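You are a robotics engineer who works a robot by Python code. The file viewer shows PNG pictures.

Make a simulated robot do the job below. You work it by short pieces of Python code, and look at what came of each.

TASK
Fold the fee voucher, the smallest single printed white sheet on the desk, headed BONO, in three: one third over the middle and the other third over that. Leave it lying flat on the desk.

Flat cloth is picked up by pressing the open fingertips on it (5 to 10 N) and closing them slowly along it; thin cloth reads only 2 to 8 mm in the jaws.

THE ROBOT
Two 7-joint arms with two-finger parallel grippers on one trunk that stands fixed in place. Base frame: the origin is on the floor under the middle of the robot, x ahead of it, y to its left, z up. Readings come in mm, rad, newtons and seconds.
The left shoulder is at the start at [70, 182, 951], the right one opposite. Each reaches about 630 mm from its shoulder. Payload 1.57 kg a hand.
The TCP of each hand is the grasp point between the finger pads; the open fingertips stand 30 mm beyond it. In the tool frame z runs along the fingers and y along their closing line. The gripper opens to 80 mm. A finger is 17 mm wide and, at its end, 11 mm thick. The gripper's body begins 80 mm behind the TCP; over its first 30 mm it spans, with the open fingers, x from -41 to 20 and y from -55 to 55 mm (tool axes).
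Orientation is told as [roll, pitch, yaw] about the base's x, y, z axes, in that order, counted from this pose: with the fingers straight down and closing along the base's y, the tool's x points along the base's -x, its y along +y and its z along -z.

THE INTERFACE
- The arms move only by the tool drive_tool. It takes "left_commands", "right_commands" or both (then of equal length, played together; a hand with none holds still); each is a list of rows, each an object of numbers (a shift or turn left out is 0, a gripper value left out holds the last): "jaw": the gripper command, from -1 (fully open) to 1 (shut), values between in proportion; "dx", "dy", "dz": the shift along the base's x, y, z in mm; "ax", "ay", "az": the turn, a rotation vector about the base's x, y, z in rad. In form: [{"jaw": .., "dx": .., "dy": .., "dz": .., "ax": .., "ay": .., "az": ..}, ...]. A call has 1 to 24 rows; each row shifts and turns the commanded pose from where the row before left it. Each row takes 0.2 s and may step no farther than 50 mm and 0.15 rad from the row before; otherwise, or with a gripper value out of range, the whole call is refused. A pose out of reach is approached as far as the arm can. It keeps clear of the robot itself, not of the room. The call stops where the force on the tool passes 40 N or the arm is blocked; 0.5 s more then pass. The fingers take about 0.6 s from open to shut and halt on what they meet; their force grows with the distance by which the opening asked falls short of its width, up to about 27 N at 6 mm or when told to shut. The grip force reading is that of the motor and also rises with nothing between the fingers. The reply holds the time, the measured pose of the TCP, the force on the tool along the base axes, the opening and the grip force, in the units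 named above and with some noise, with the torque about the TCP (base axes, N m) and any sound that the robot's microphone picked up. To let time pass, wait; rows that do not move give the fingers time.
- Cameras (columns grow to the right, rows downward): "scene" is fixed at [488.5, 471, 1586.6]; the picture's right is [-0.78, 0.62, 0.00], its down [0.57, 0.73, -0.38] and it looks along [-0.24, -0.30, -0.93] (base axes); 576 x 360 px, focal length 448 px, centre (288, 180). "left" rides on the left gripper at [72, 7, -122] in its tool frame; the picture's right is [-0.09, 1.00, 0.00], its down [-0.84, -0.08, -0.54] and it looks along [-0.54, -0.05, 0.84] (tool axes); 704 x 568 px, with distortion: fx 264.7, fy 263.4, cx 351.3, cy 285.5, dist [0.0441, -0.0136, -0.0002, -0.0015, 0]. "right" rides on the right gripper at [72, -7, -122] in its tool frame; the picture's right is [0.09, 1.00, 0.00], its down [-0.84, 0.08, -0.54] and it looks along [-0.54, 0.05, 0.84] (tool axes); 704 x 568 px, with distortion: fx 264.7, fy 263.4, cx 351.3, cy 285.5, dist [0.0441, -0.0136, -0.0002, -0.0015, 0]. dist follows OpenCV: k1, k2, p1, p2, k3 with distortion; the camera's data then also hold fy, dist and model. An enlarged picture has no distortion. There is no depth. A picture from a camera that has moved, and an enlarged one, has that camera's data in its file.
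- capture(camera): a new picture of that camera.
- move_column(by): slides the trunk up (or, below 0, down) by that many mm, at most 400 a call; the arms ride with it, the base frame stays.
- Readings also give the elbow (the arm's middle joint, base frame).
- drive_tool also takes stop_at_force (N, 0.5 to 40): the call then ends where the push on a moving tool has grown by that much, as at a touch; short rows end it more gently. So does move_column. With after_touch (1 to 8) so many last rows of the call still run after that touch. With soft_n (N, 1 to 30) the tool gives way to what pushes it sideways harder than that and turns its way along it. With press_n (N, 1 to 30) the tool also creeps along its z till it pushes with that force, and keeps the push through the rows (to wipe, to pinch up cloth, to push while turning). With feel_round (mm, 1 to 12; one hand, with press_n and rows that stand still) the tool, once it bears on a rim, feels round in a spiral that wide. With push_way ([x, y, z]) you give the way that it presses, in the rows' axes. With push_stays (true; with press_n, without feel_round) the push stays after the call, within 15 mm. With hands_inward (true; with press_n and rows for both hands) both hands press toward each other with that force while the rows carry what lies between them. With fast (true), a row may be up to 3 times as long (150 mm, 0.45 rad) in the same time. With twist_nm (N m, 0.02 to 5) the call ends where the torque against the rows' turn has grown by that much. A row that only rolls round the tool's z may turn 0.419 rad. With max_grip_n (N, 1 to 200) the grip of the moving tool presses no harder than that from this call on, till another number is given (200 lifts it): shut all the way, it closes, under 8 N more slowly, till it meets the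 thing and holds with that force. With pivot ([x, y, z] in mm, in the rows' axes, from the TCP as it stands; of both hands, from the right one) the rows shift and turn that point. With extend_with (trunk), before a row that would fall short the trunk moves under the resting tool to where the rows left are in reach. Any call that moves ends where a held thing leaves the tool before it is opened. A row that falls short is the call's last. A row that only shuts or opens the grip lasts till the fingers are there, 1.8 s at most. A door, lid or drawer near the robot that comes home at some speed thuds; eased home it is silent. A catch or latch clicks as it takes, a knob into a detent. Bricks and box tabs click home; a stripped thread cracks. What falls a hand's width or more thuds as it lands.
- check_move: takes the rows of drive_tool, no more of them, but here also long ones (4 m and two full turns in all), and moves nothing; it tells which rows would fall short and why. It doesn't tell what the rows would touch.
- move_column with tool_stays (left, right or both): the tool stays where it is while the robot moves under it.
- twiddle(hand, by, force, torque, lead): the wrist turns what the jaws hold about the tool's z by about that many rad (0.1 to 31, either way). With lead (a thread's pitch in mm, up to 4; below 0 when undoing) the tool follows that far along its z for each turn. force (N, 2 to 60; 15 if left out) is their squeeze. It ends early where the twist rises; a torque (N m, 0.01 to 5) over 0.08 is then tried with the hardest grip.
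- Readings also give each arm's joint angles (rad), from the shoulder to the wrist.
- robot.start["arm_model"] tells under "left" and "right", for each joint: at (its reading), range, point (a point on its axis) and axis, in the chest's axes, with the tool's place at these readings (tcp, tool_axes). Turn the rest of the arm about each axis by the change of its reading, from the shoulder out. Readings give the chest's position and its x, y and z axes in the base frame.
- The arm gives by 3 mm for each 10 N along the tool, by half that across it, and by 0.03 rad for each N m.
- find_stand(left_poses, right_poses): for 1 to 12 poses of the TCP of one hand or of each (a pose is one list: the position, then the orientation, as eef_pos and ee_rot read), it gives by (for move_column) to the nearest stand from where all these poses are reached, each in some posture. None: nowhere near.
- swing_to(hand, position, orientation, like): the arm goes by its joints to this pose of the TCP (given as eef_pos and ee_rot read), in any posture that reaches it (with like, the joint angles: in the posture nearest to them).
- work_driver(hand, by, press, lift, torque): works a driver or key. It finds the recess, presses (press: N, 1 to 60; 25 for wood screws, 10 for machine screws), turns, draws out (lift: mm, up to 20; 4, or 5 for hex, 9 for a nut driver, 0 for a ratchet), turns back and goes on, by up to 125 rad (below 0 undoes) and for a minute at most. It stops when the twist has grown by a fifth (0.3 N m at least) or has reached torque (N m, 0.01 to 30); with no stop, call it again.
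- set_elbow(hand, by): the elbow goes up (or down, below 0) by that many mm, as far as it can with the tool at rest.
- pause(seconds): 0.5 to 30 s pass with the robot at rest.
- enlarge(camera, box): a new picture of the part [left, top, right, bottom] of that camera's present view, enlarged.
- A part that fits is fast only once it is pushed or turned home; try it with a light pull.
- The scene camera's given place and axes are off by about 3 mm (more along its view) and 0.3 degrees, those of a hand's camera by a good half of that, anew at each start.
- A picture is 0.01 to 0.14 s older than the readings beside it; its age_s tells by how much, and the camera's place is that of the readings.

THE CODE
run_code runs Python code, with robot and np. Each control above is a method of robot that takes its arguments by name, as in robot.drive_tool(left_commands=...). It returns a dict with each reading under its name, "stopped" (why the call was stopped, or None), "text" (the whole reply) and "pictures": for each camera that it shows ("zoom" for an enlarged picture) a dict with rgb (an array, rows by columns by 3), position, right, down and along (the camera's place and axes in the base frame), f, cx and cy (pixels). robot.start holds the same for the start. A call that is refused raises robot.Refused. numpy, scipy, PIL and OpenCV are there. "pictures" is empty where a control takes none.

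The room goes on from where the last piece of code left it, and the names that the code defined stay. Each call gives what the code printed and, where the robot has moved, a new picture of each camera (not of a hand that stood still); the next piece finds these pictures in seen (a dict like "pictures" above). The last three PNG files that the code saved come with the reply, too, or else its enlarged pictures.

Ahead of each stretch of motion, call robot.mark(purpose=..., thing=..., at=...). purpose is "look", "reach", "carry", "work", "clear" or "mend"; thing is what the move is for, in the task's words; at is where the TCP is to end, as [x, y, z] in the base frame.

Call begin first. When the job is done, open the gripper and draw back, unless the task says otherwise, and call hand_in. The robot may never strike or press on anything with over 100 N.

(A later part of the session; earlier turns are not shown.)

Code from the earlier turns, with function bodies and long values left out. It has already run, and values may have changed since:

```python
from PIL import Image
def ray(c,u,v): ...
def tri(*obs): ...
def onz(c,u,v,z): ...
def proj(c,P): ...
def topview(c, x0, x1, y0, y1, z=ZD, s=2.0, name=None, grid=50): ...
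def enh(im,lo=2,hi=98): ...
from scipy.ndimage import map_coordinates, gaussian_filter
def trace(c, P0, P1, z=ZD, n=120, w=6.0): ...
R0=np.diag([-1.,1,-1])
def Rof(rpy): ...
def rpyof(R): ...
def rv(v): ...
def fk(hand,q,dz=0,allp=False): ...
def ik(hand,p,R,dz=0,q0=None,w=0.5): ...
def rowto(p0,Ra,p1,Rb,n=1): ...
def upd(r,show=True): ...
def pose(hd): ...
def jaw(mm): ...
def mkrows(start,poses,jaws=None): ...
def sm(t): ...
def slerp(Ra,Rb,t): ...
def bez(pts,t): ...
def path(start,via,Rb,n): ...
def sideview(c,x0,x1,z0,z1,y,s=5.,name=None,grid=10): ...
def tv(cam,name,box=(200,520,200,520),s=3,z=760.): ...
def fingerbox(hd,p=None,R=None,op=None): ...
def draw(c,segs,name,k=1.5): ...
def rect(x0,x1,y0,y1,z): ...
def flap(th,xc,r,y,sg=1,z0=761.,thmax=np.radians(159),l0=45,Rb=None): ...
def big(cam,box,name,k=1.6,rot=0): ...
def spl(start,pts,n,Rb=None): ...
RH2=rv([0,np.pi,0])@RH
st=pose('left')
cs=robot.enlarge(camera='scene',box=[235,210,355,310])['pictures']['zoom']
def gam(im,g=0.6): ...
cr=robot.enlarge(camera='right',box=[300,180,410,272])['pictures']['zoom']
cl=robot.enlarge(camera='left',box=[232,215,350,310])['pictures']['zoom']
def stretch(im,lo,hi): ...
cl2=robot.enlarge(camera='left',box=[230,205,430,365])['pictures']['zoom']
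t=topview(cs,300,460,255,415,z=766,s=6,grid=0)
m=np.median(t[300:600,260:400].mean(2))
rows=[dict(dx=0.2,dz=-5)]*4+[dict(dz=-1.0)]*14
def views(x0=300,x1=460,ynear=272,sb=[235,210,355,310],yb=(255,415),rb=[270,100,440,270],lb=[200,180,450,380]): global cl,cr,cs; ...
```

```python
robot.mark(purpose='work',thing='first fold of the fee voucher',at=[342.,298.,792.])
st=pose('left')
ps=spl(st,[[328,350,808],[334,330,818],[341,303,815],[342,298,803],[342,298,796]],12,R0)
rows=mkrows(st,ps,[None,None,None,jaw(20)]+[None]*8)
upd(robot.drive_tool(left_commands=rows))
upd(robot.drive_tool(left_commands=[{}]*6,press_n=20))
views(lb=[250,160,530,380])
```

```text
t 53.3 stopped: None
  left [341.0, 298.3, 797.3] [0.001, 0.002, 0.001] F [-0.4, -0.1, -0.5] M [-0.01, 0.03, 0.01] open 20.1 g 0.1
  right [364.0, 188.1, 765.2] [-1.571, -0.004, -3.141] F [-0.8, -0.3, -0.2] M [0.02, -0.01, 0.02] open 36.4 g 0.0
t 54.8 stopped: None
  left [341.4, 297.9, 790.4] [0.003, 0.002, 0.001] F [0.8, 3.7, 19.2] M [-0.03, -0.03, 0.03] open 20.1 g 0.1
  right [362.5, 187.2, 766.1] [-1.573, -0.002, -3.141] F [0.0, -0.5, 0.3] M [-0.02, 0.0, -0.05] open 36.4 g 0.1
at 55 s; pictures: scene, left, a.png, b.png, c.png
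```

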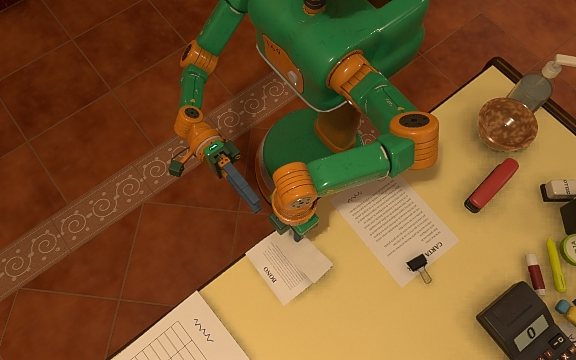

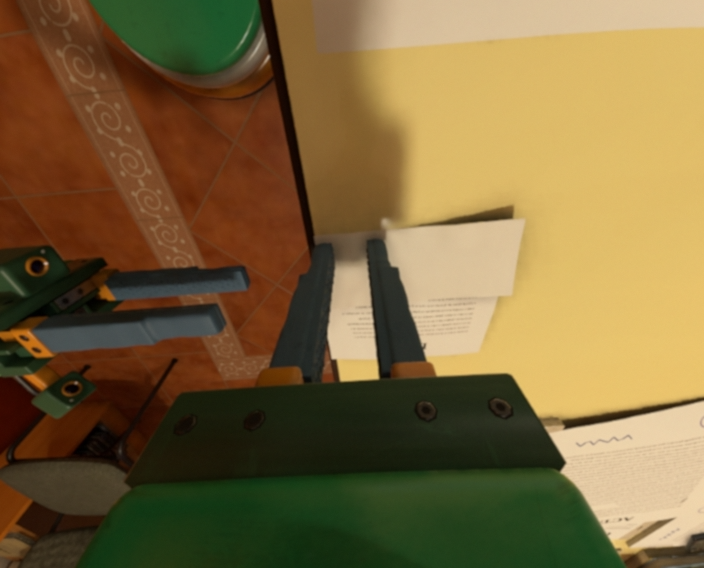

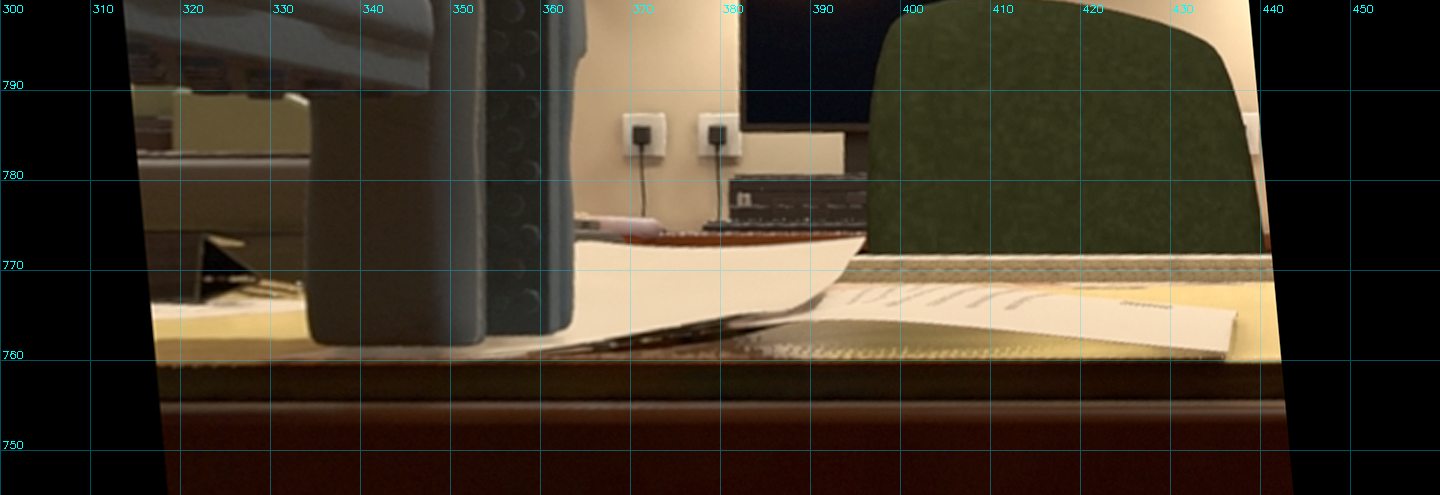

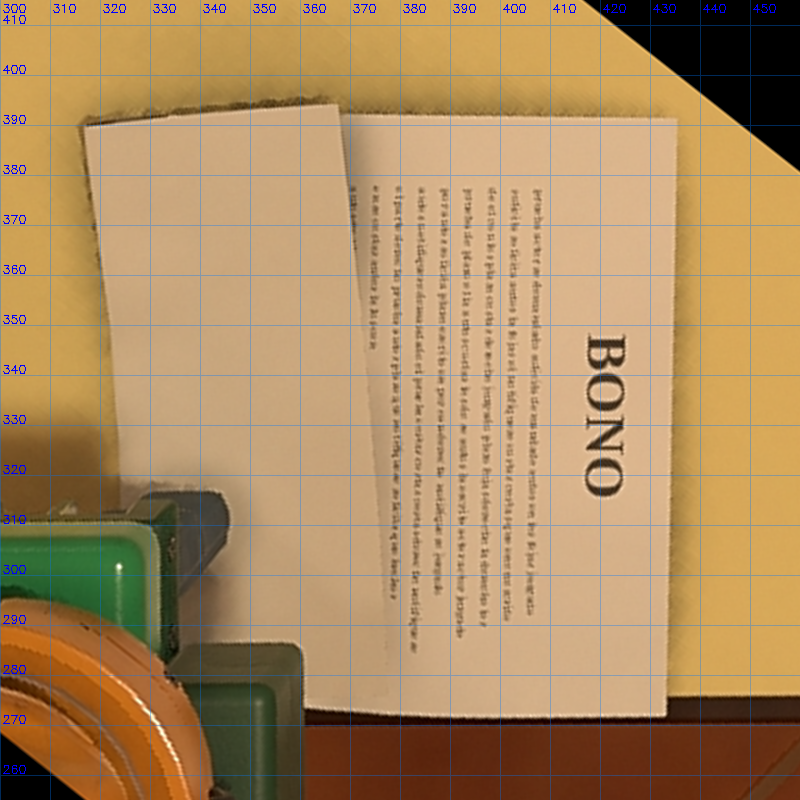

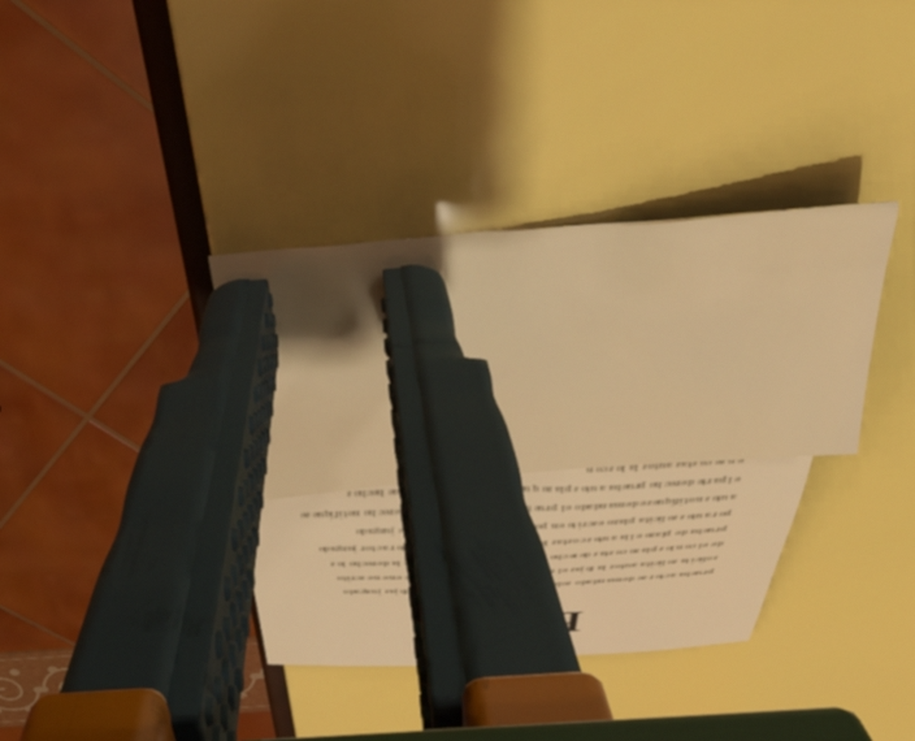

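```python
robot.mark(purpose='reach',thing='folded edge of the fee voucher',at=[324.,367.,791.])
st=pose('left')
rows=mkrows(st,spl(st,[[340,300,808],[334,328,818],[325,360,816],[323,367,812]],10,R0))
upd(robot.drive_tool(left_commands=rows))
views(lb=[170,160,450,380])
```

```text
t 57.1 stopped: None
  left [323.9, 367.0, 806.4] [0.0, 0.008, 0.0] F [-1.0, -0.2, -1.0] M [0.02, -0.03, -0.03] open 20.0 g 0.2
  right [364.5, 187.0, 766.0] [-1.571, -0.004, -3.141] F [-0.4, 0.2, -1.0] M [0.02, -0.03, 0.0] open 36.4 g 0.0
at 57 s; pictures: scene, left, a.png, b.png, c.png
```

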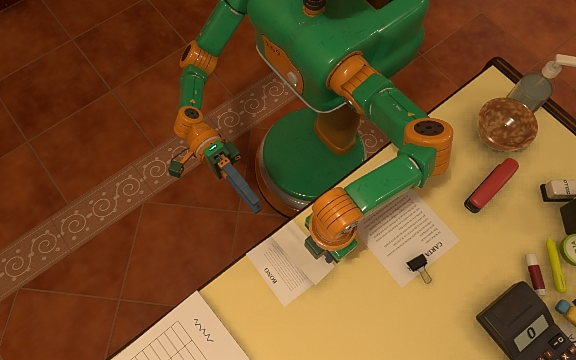

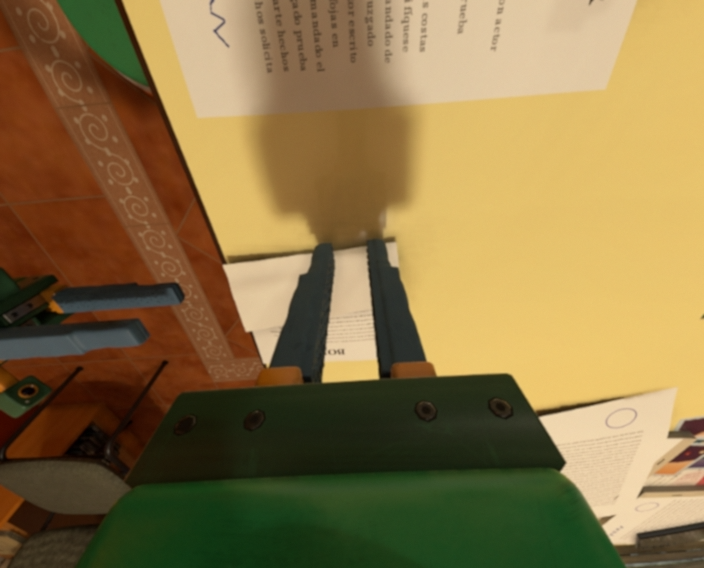

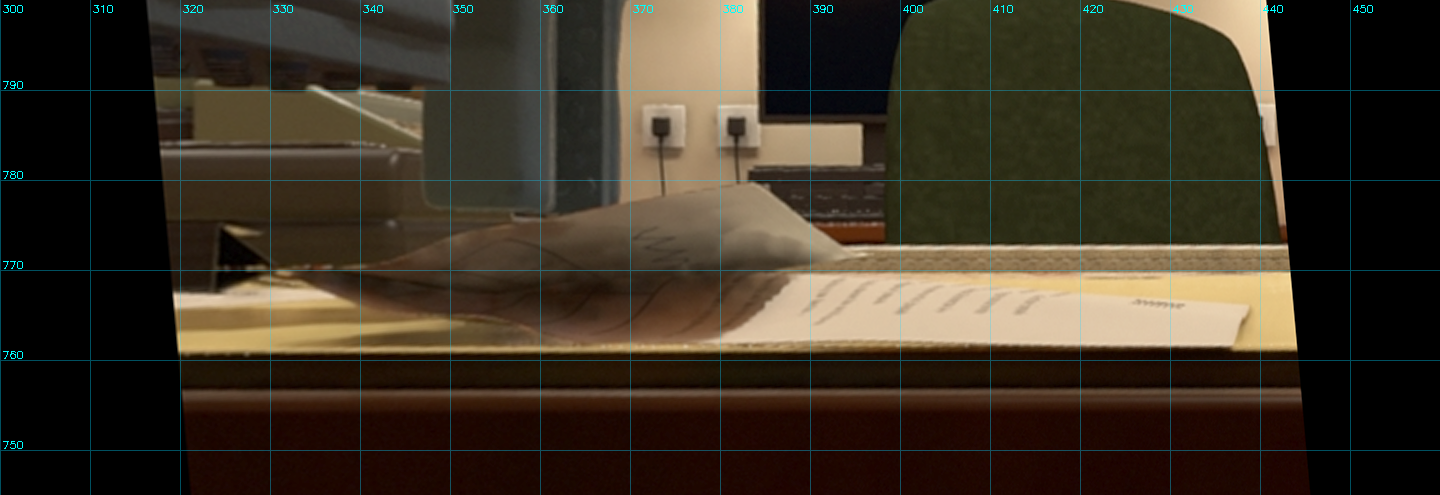

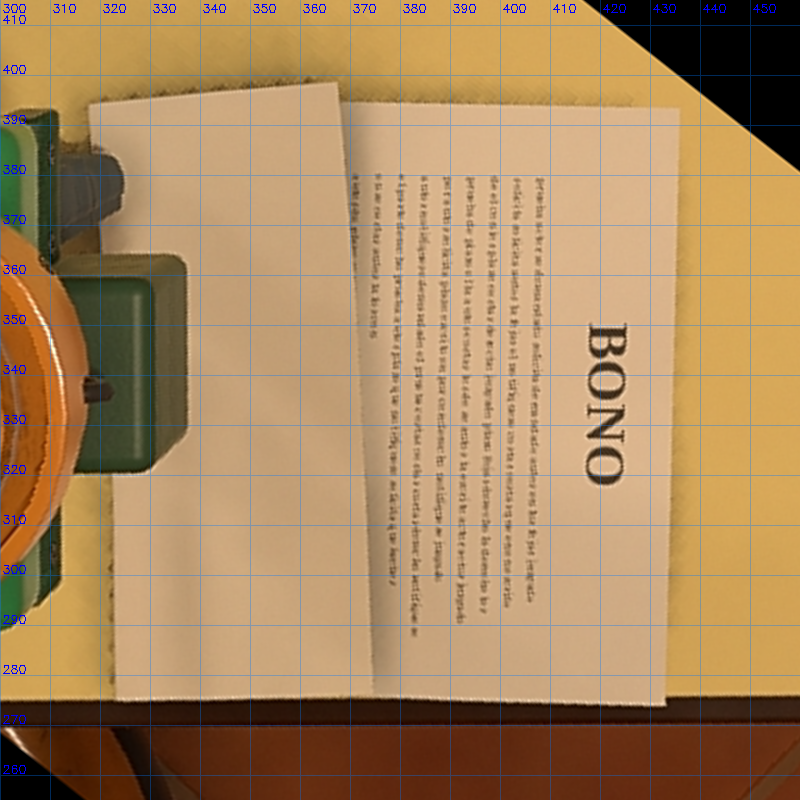

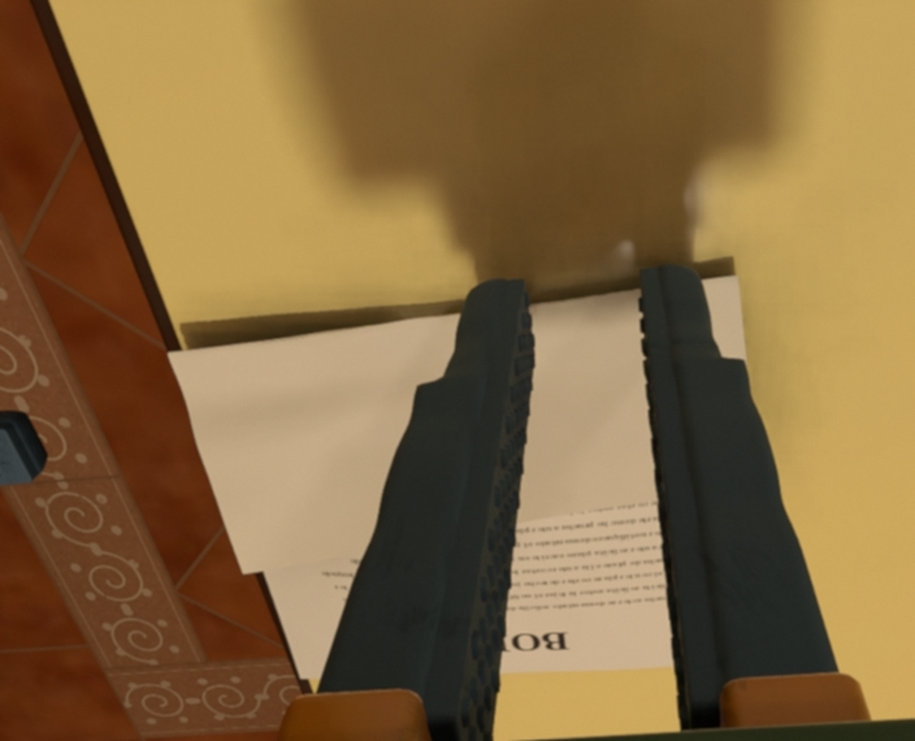

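```python
robot.mark(purpose='reach',thing='folded third of the fee voucher',at=[341.,355.,791.])
st=pose('left')
rows=mkrows(st,spl(st,[[333,360,808],[340.5,355,804],[341,355,794]],7,R0),jaw(50))
upd(robot.drive_tool(left_commands=rows))
robot.mark(purpose='work',thing='fee voucher',at=[291.,314.,791.])
p,R=pose('left')
n=10
ps=[(p+np.array([-50,-41,0])*sm(i/n),rv([0,0,0.024*sm(i/n)])@R) for i in range(1,n+1)]
upd(robot.drive_tool(left_commands=[{}]*4+mkrows((p,R),ps),press_n=5,push_stays=True))
views(250,410,235,sb=[235,185,365,290],yb=(215,375),rb=[270,120,440,330],lb=[170,160,450,380])
```

```text
t 58.8 stopped: None
  left [341.4, 354.4, 793.2] [0.002, -0.001, 0.001] F [0.4, -0.1, 0.8] M [0.01, 0.0, 0.01] open 50.3 g 0.0
  right [364.6, 187.0, 765.9] [-1.571, -0.004, -3.141] F [-0.5, -0.5, 0.3] M [-0.01, 0.06, 0.01] open 36.4 g 0.0
t 62.0 stopped: None
  left [291.3, 314.4, 792.1] [0.0, -0.006, 0.018] F [2.0, 0.6, 6.7] M [0.09, -0.01, -0.03] open 49.9 g 0.2
  right [364.3, 186.6, 766.1] [-1.573, -0.004, -3.141] F [0.3, -0.5, -0.6] M [0.02, -0.01, 0.0] open 36.4 g 0.0
at 62 s; pictures: scene, left, a.png, b.png, c.png
```

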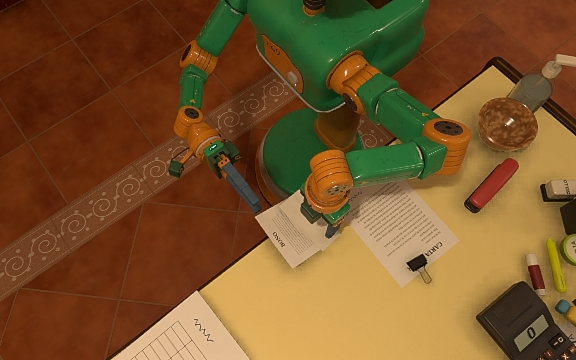

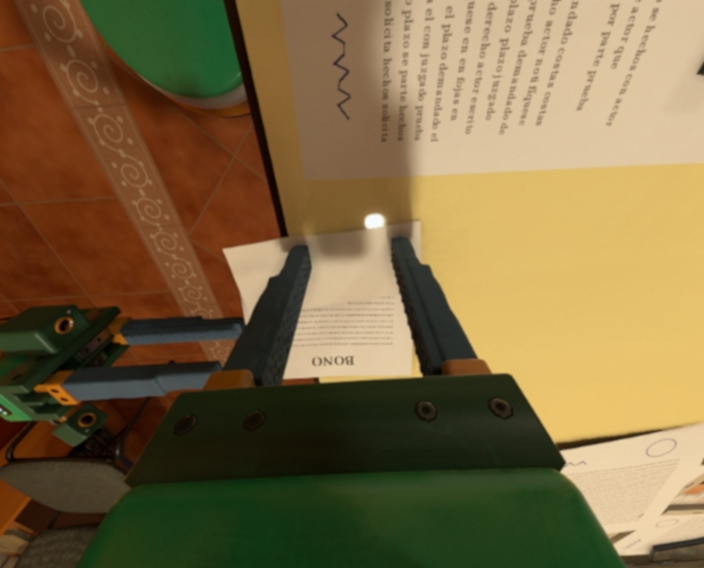

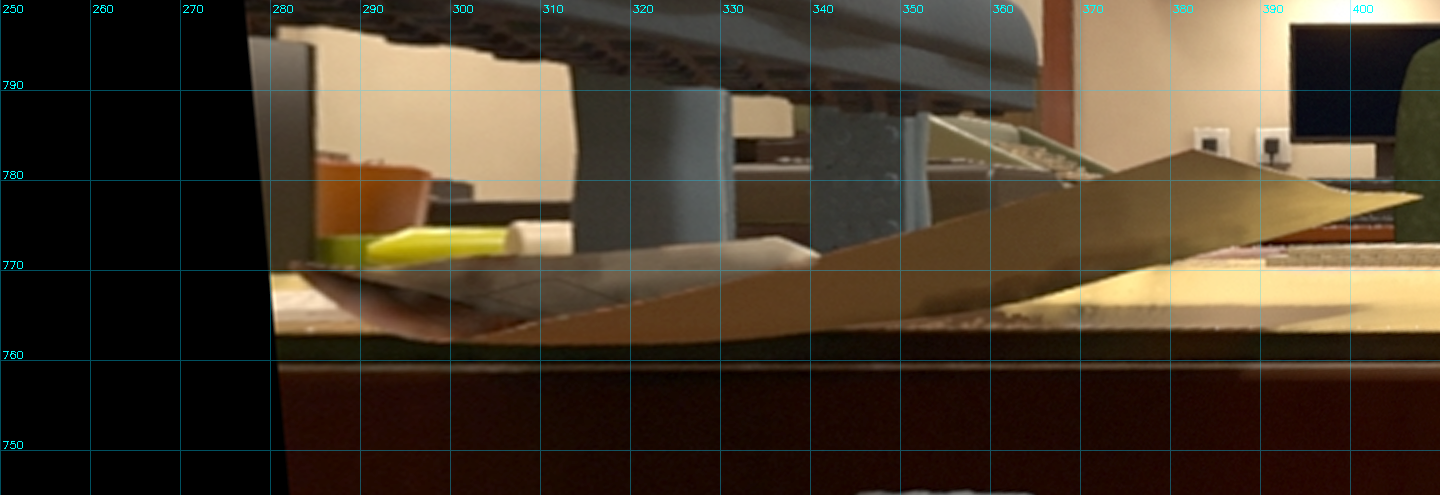

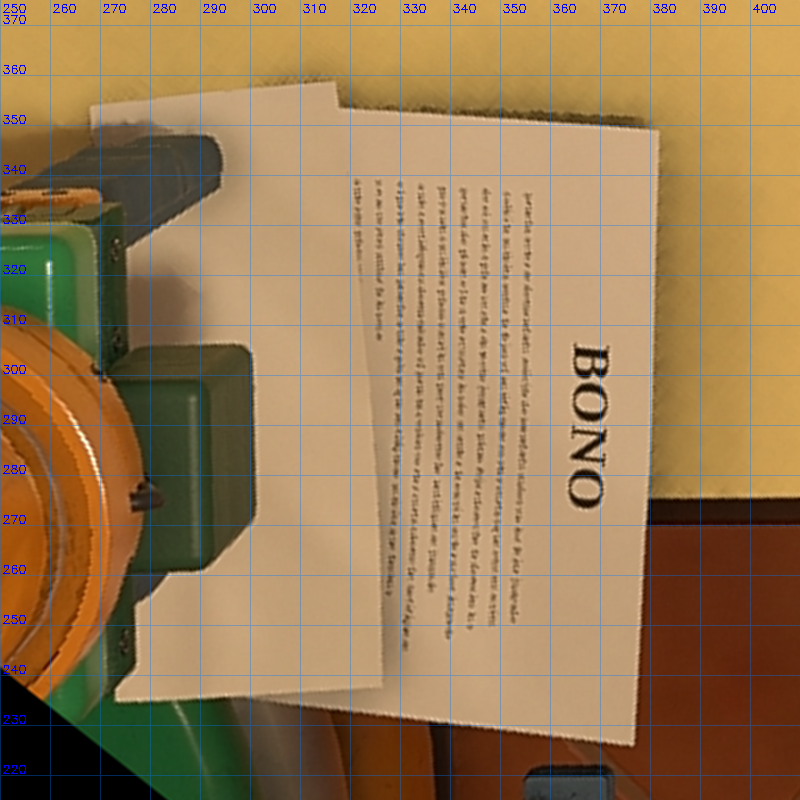

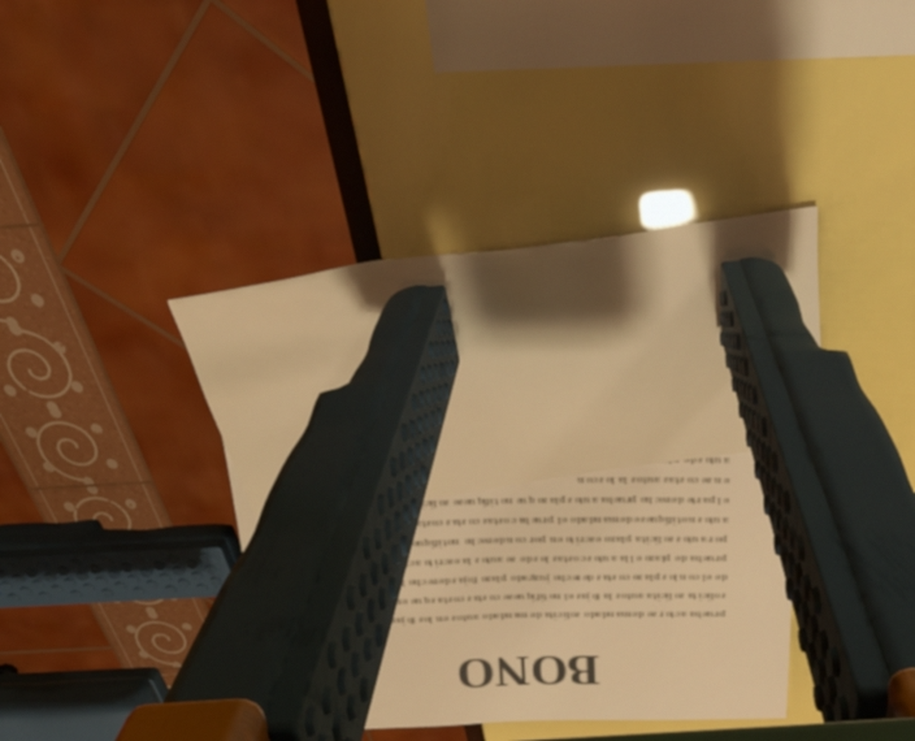

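```python
YAW2=-0.022
def R2(th): return rv([0,0,YAW2])@rv([0,-th,0])@RH2
G2=np.array([366.2,236.5,778.3])
robot.mark(purpose='reach',thing='headed third of the fee voucher',at=G2.tolist())
st=pose('right')
n=8
ps=[(bez([st[0],[365,192,779],[366,205,778.3],G2],sm(i/n)),slerp(st[1],R2(np.radians(15)),sm(i/5))) for i in range(1,n+1)]
rows=mkrows(st,ps,jaw(24))
print(robot.check_move(right_commands=rows)['text'])
upd(robot.drive_tool(right_commands=rows))
views(250,410,234,sb=[235,185,365,290],yb=(215,375),rb=[270,150,440,350],lb=[170,160,450,380])
```

```text
every row is in reach
t 63.8 stopped: None
  left [291.3, 314.2, 792.1] [0.0, -0.005, 0.02] F [-0.1, -0.2, 4.3] M [0.01, -0.01, 0.01] open 49.9 g 0.0
  right [365.7, 238.4, 777.3] [-1.572, 0.264, 3.121] F [0.9, -0.4, 0.0] M [-0.01, 0.01, 0.02] open 23.2 g 0.1
at 64 s; pictures: scene, right, a.png, b.png, c.png
```

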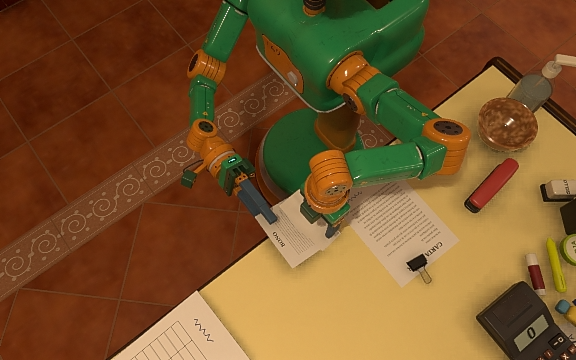

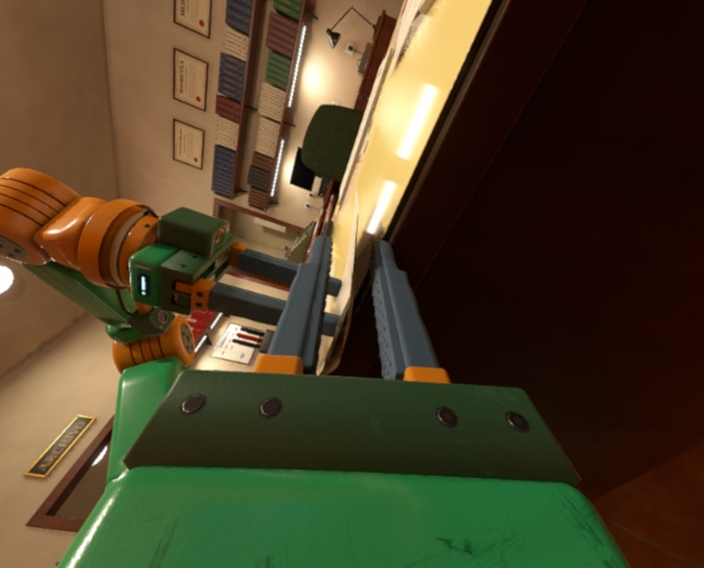

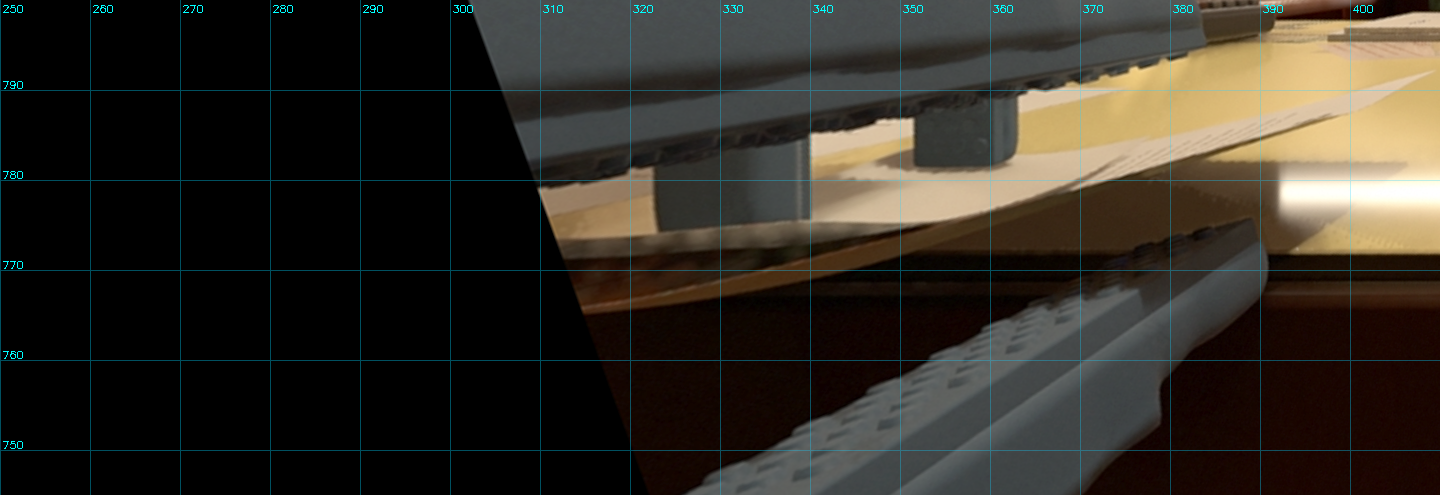

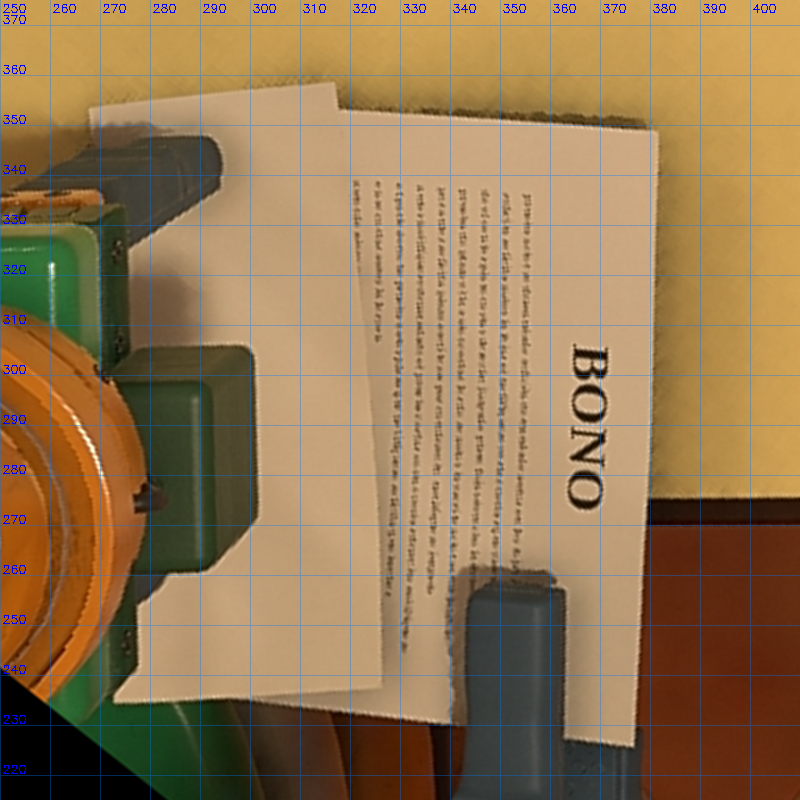

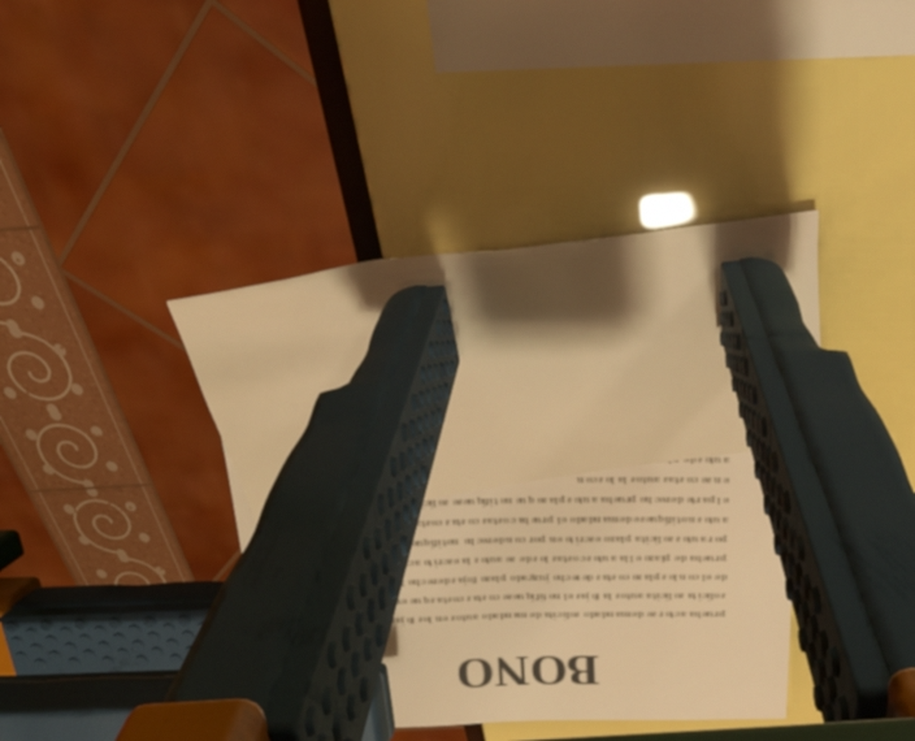

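```python
upd(robot.drive_tool(right_commands=[dict(jaw=jaw(10)),dict(jaw=1.0)],max_grip_n=15))
XC2,RG2,YG2=331.2,37.2,238.9
def flap2(deg,dy=0,xc=None,l0=40):
    th=np.radians(deg)
    p,_=flap(th,0,RG2,0,sg=-1,z0=762.,l0=l0)
    p=rv([0,0,YAW2])@p+[XC2 if xc is None else xc,YG2+dy,0]
    return p,R2(th)
st=pose('right');off=st[0]-flap2(15)[0];print(off)
n=11;ps=[]
for i in range(1,n+1):
    d=15+60*(0.5*sm(i/n)+0.5*i/n)
    p,R=flap2(d);ps.append((p+off*(1-min(1,(d-15)/60)),R))
robot.mark(purpose='work',thing='headed third of the fee voucher',at=ps[-1][0].tolist())
upd(robot.drive_tool(right_commands=mkrows(st,ps)));cmdR=ps[-1];print(cmdR[0])
cr=big('right',[220,170,480,380],'a.png');cs=big('scene',[260,190,360,275],'b.png');cl=big('left',[170,190,440,400],'c.png')
```

```text
t 65.6 stopped: None
  left [291.3, 314.1, 792.1] [0.0, -0.006, 0.02] F [0.5, 0.2, 3.4] M [0.02, 0.04, -0.03] open 49.9 g 0.2
  right [366.5, 236.2, 777.4] [-1.567, 0.261, 3.123] F [-0.5, -0.4, 0.0] M [0.01, -0.01, 0.0] open 1.7 g 16.3
[-0.85 -1.9   5.74]
t 68.3 stopped: None
  left [291.2, 314.0, 792.1] [0.0, -0.005, 0.022] F [0.4, 0.5, 4.1] M [0.07, 0.01, 0.0] open 49.9 g 0.3
  right [343.7, 241.6, 800.8] [-1.573, 1.31, 3.119] F [-0.2, -0.8, -0.4] M [0.01, 0.04, 0.02] open 1.7 g 16.9
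[344.2  238.61 800.52]
at 68 s; pictures: scene, right, a.png, b.png, c.png
```

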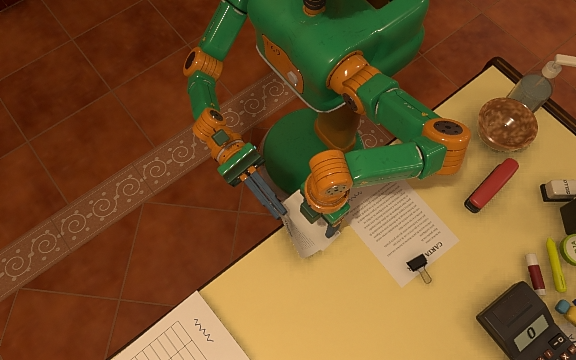

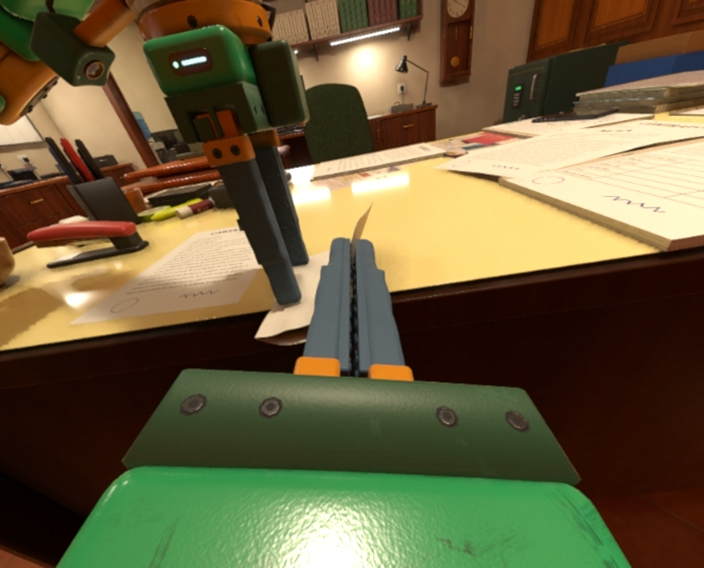

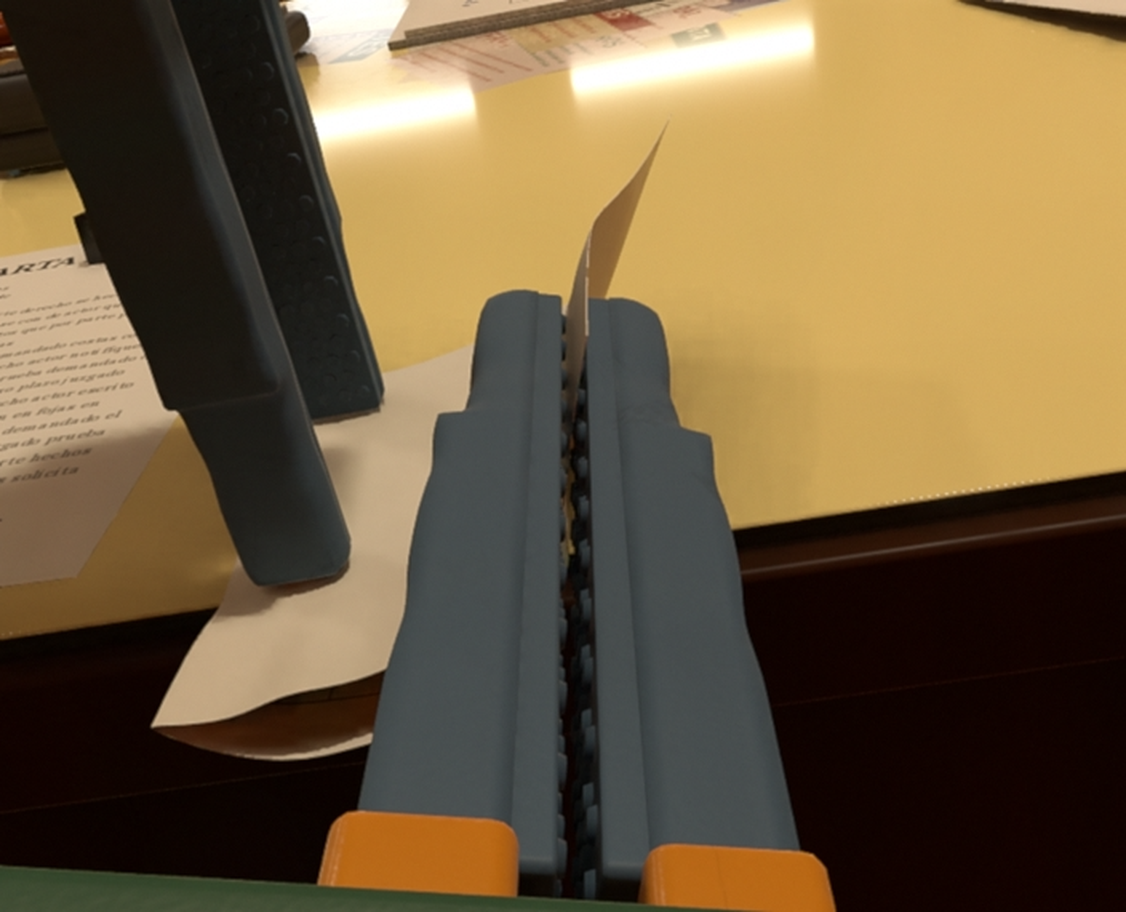

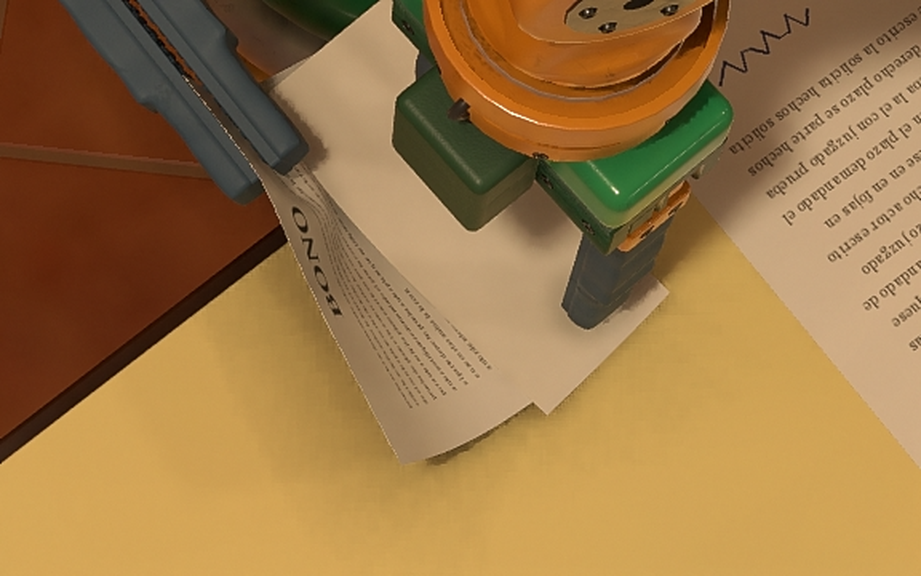

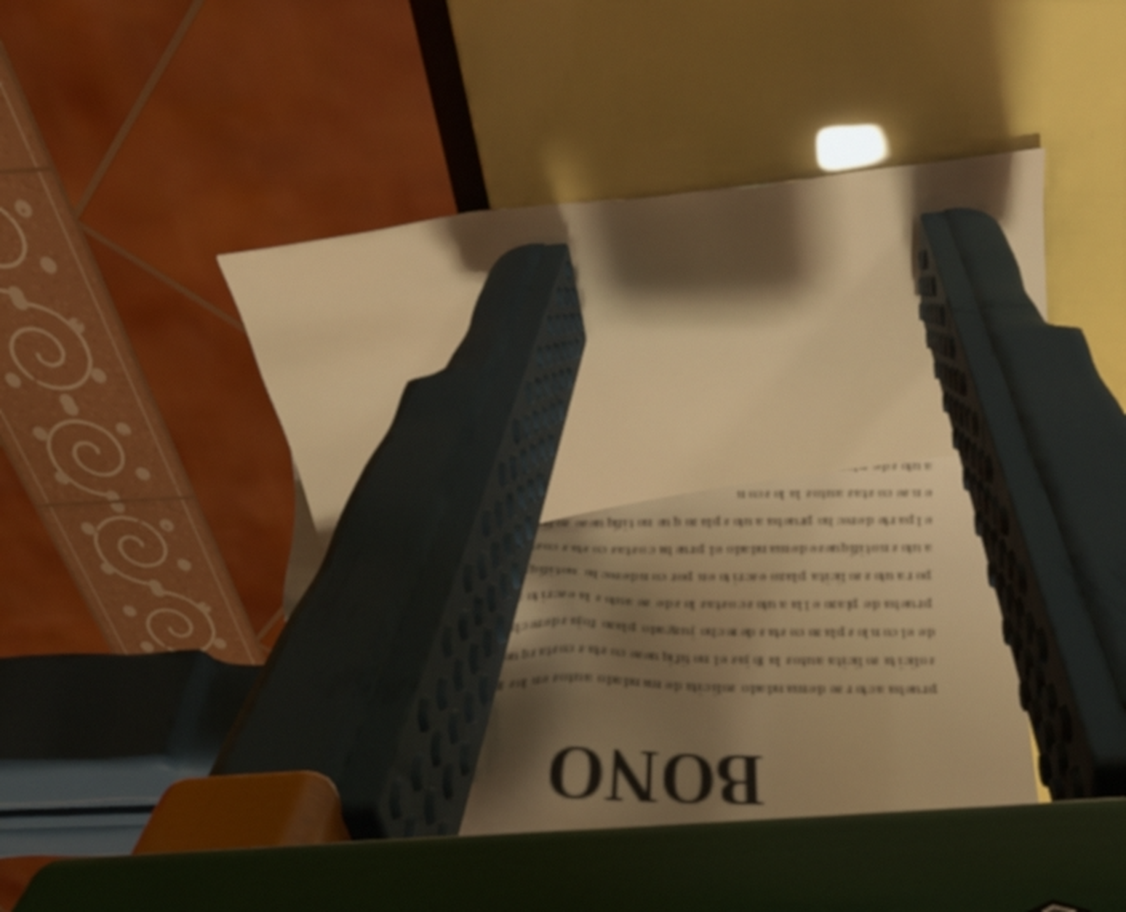

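```python
print('flap1 tip',tri((cl,317/1.6,535/1.6),(cs,270/1.6,85/1.6)))
print('crease1 near',tri((cl,217/1.6,256/1.6),(cr,152/1.6,725/1.6)))
print('far corner C',tri((cs,400/1.6,463/1.6),(cr,668/1.6,121/1.6)))
sideview(cr,260,380,745,825,237,s=10,name='a.png',grid=10)
cs2=big('scene',[268,192,316,232],'b.png',k=2.2);cl2=big('left',[200,280,318,380],'c.png')
```

```text
flap1 tip (array([321.23, 241.52, 778.11]), [1.4, 1.4])
crease1 near (array([279.03, 237.83, 767.85]), [0.5, 0.5])
far corner C (array([366.48, 351.06, 808.32]), [1.9, 1.9])
at 68 s; pictures: a.png, b.png, c.png
```

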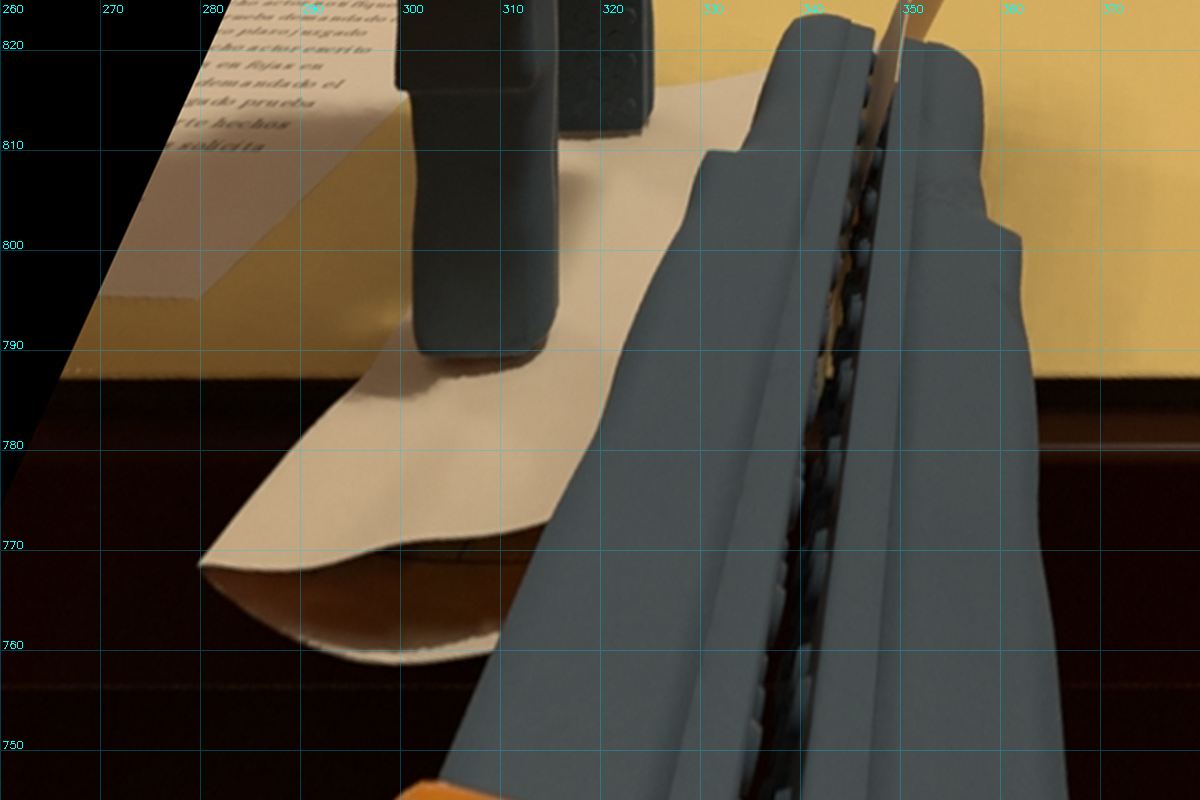

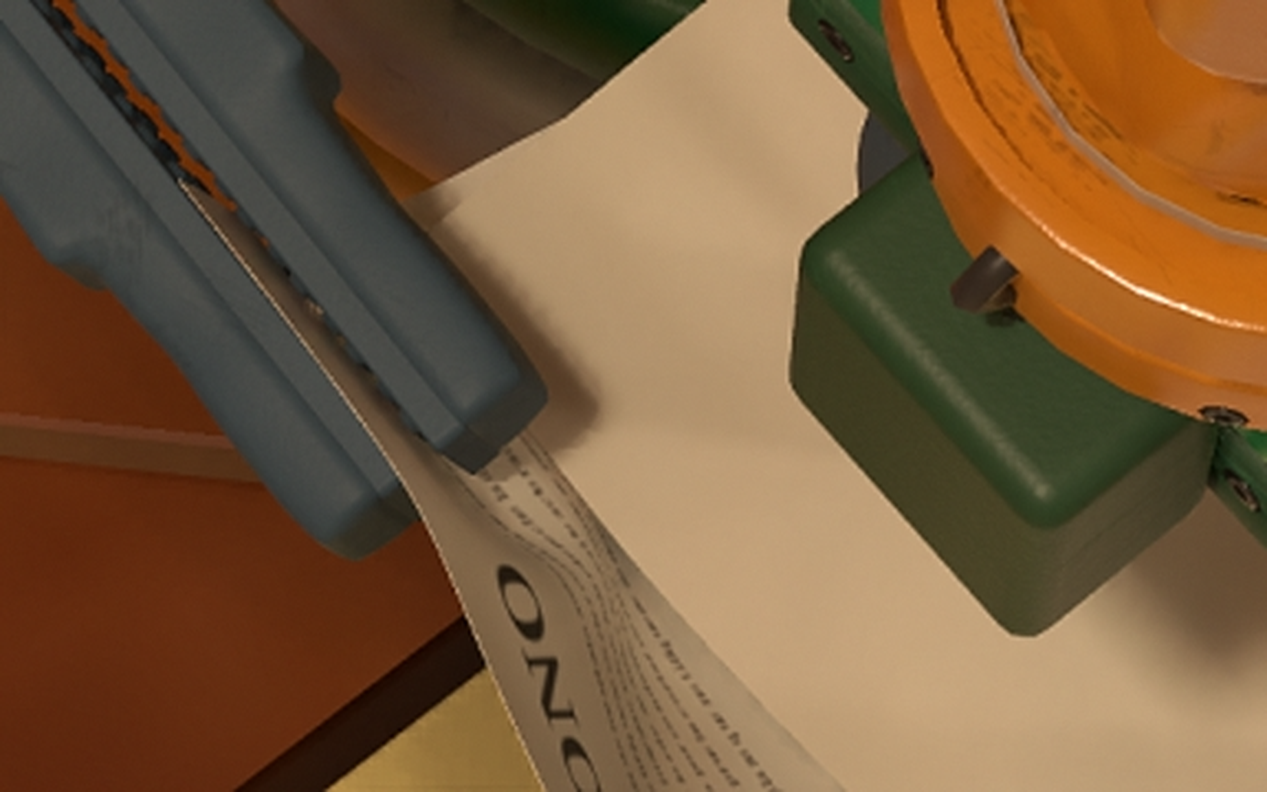

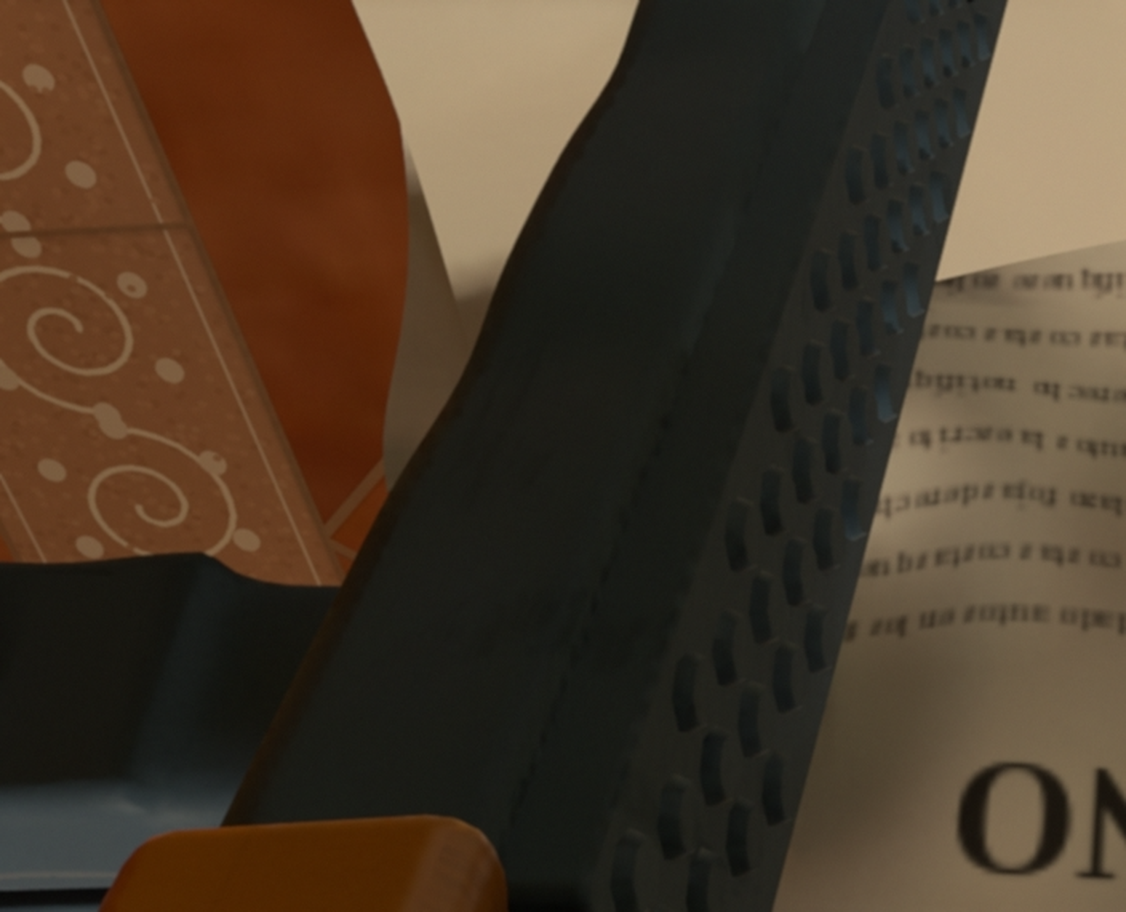

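```python
pr,Rr=pose('right')
Bp=onz(cs2,183/2.2,181/2.2,816);print(Bp,Rr.T@(Bp-pr))
for px,loc in (((478,474),[8.5,-1.5,30]),((416,520),[8.5,1.5,30])):
    w=Rr@np.array(loc)+pr;print(w,onz(cs2,px[0]/2.2,px[1]/2.2,w[2]))
draw(cs2,fingerbox('right'),'a.png',2.2)
```

```text
[345.01 234.48 816.  ] [15.06 -2.52 -7.08]
[345.06 271.57 809.42] [339.89 271.91 809.42]
[347.95 271.51 808.64] [346.93 271.66 808.64]
at 68 s; pictures: a.png
```

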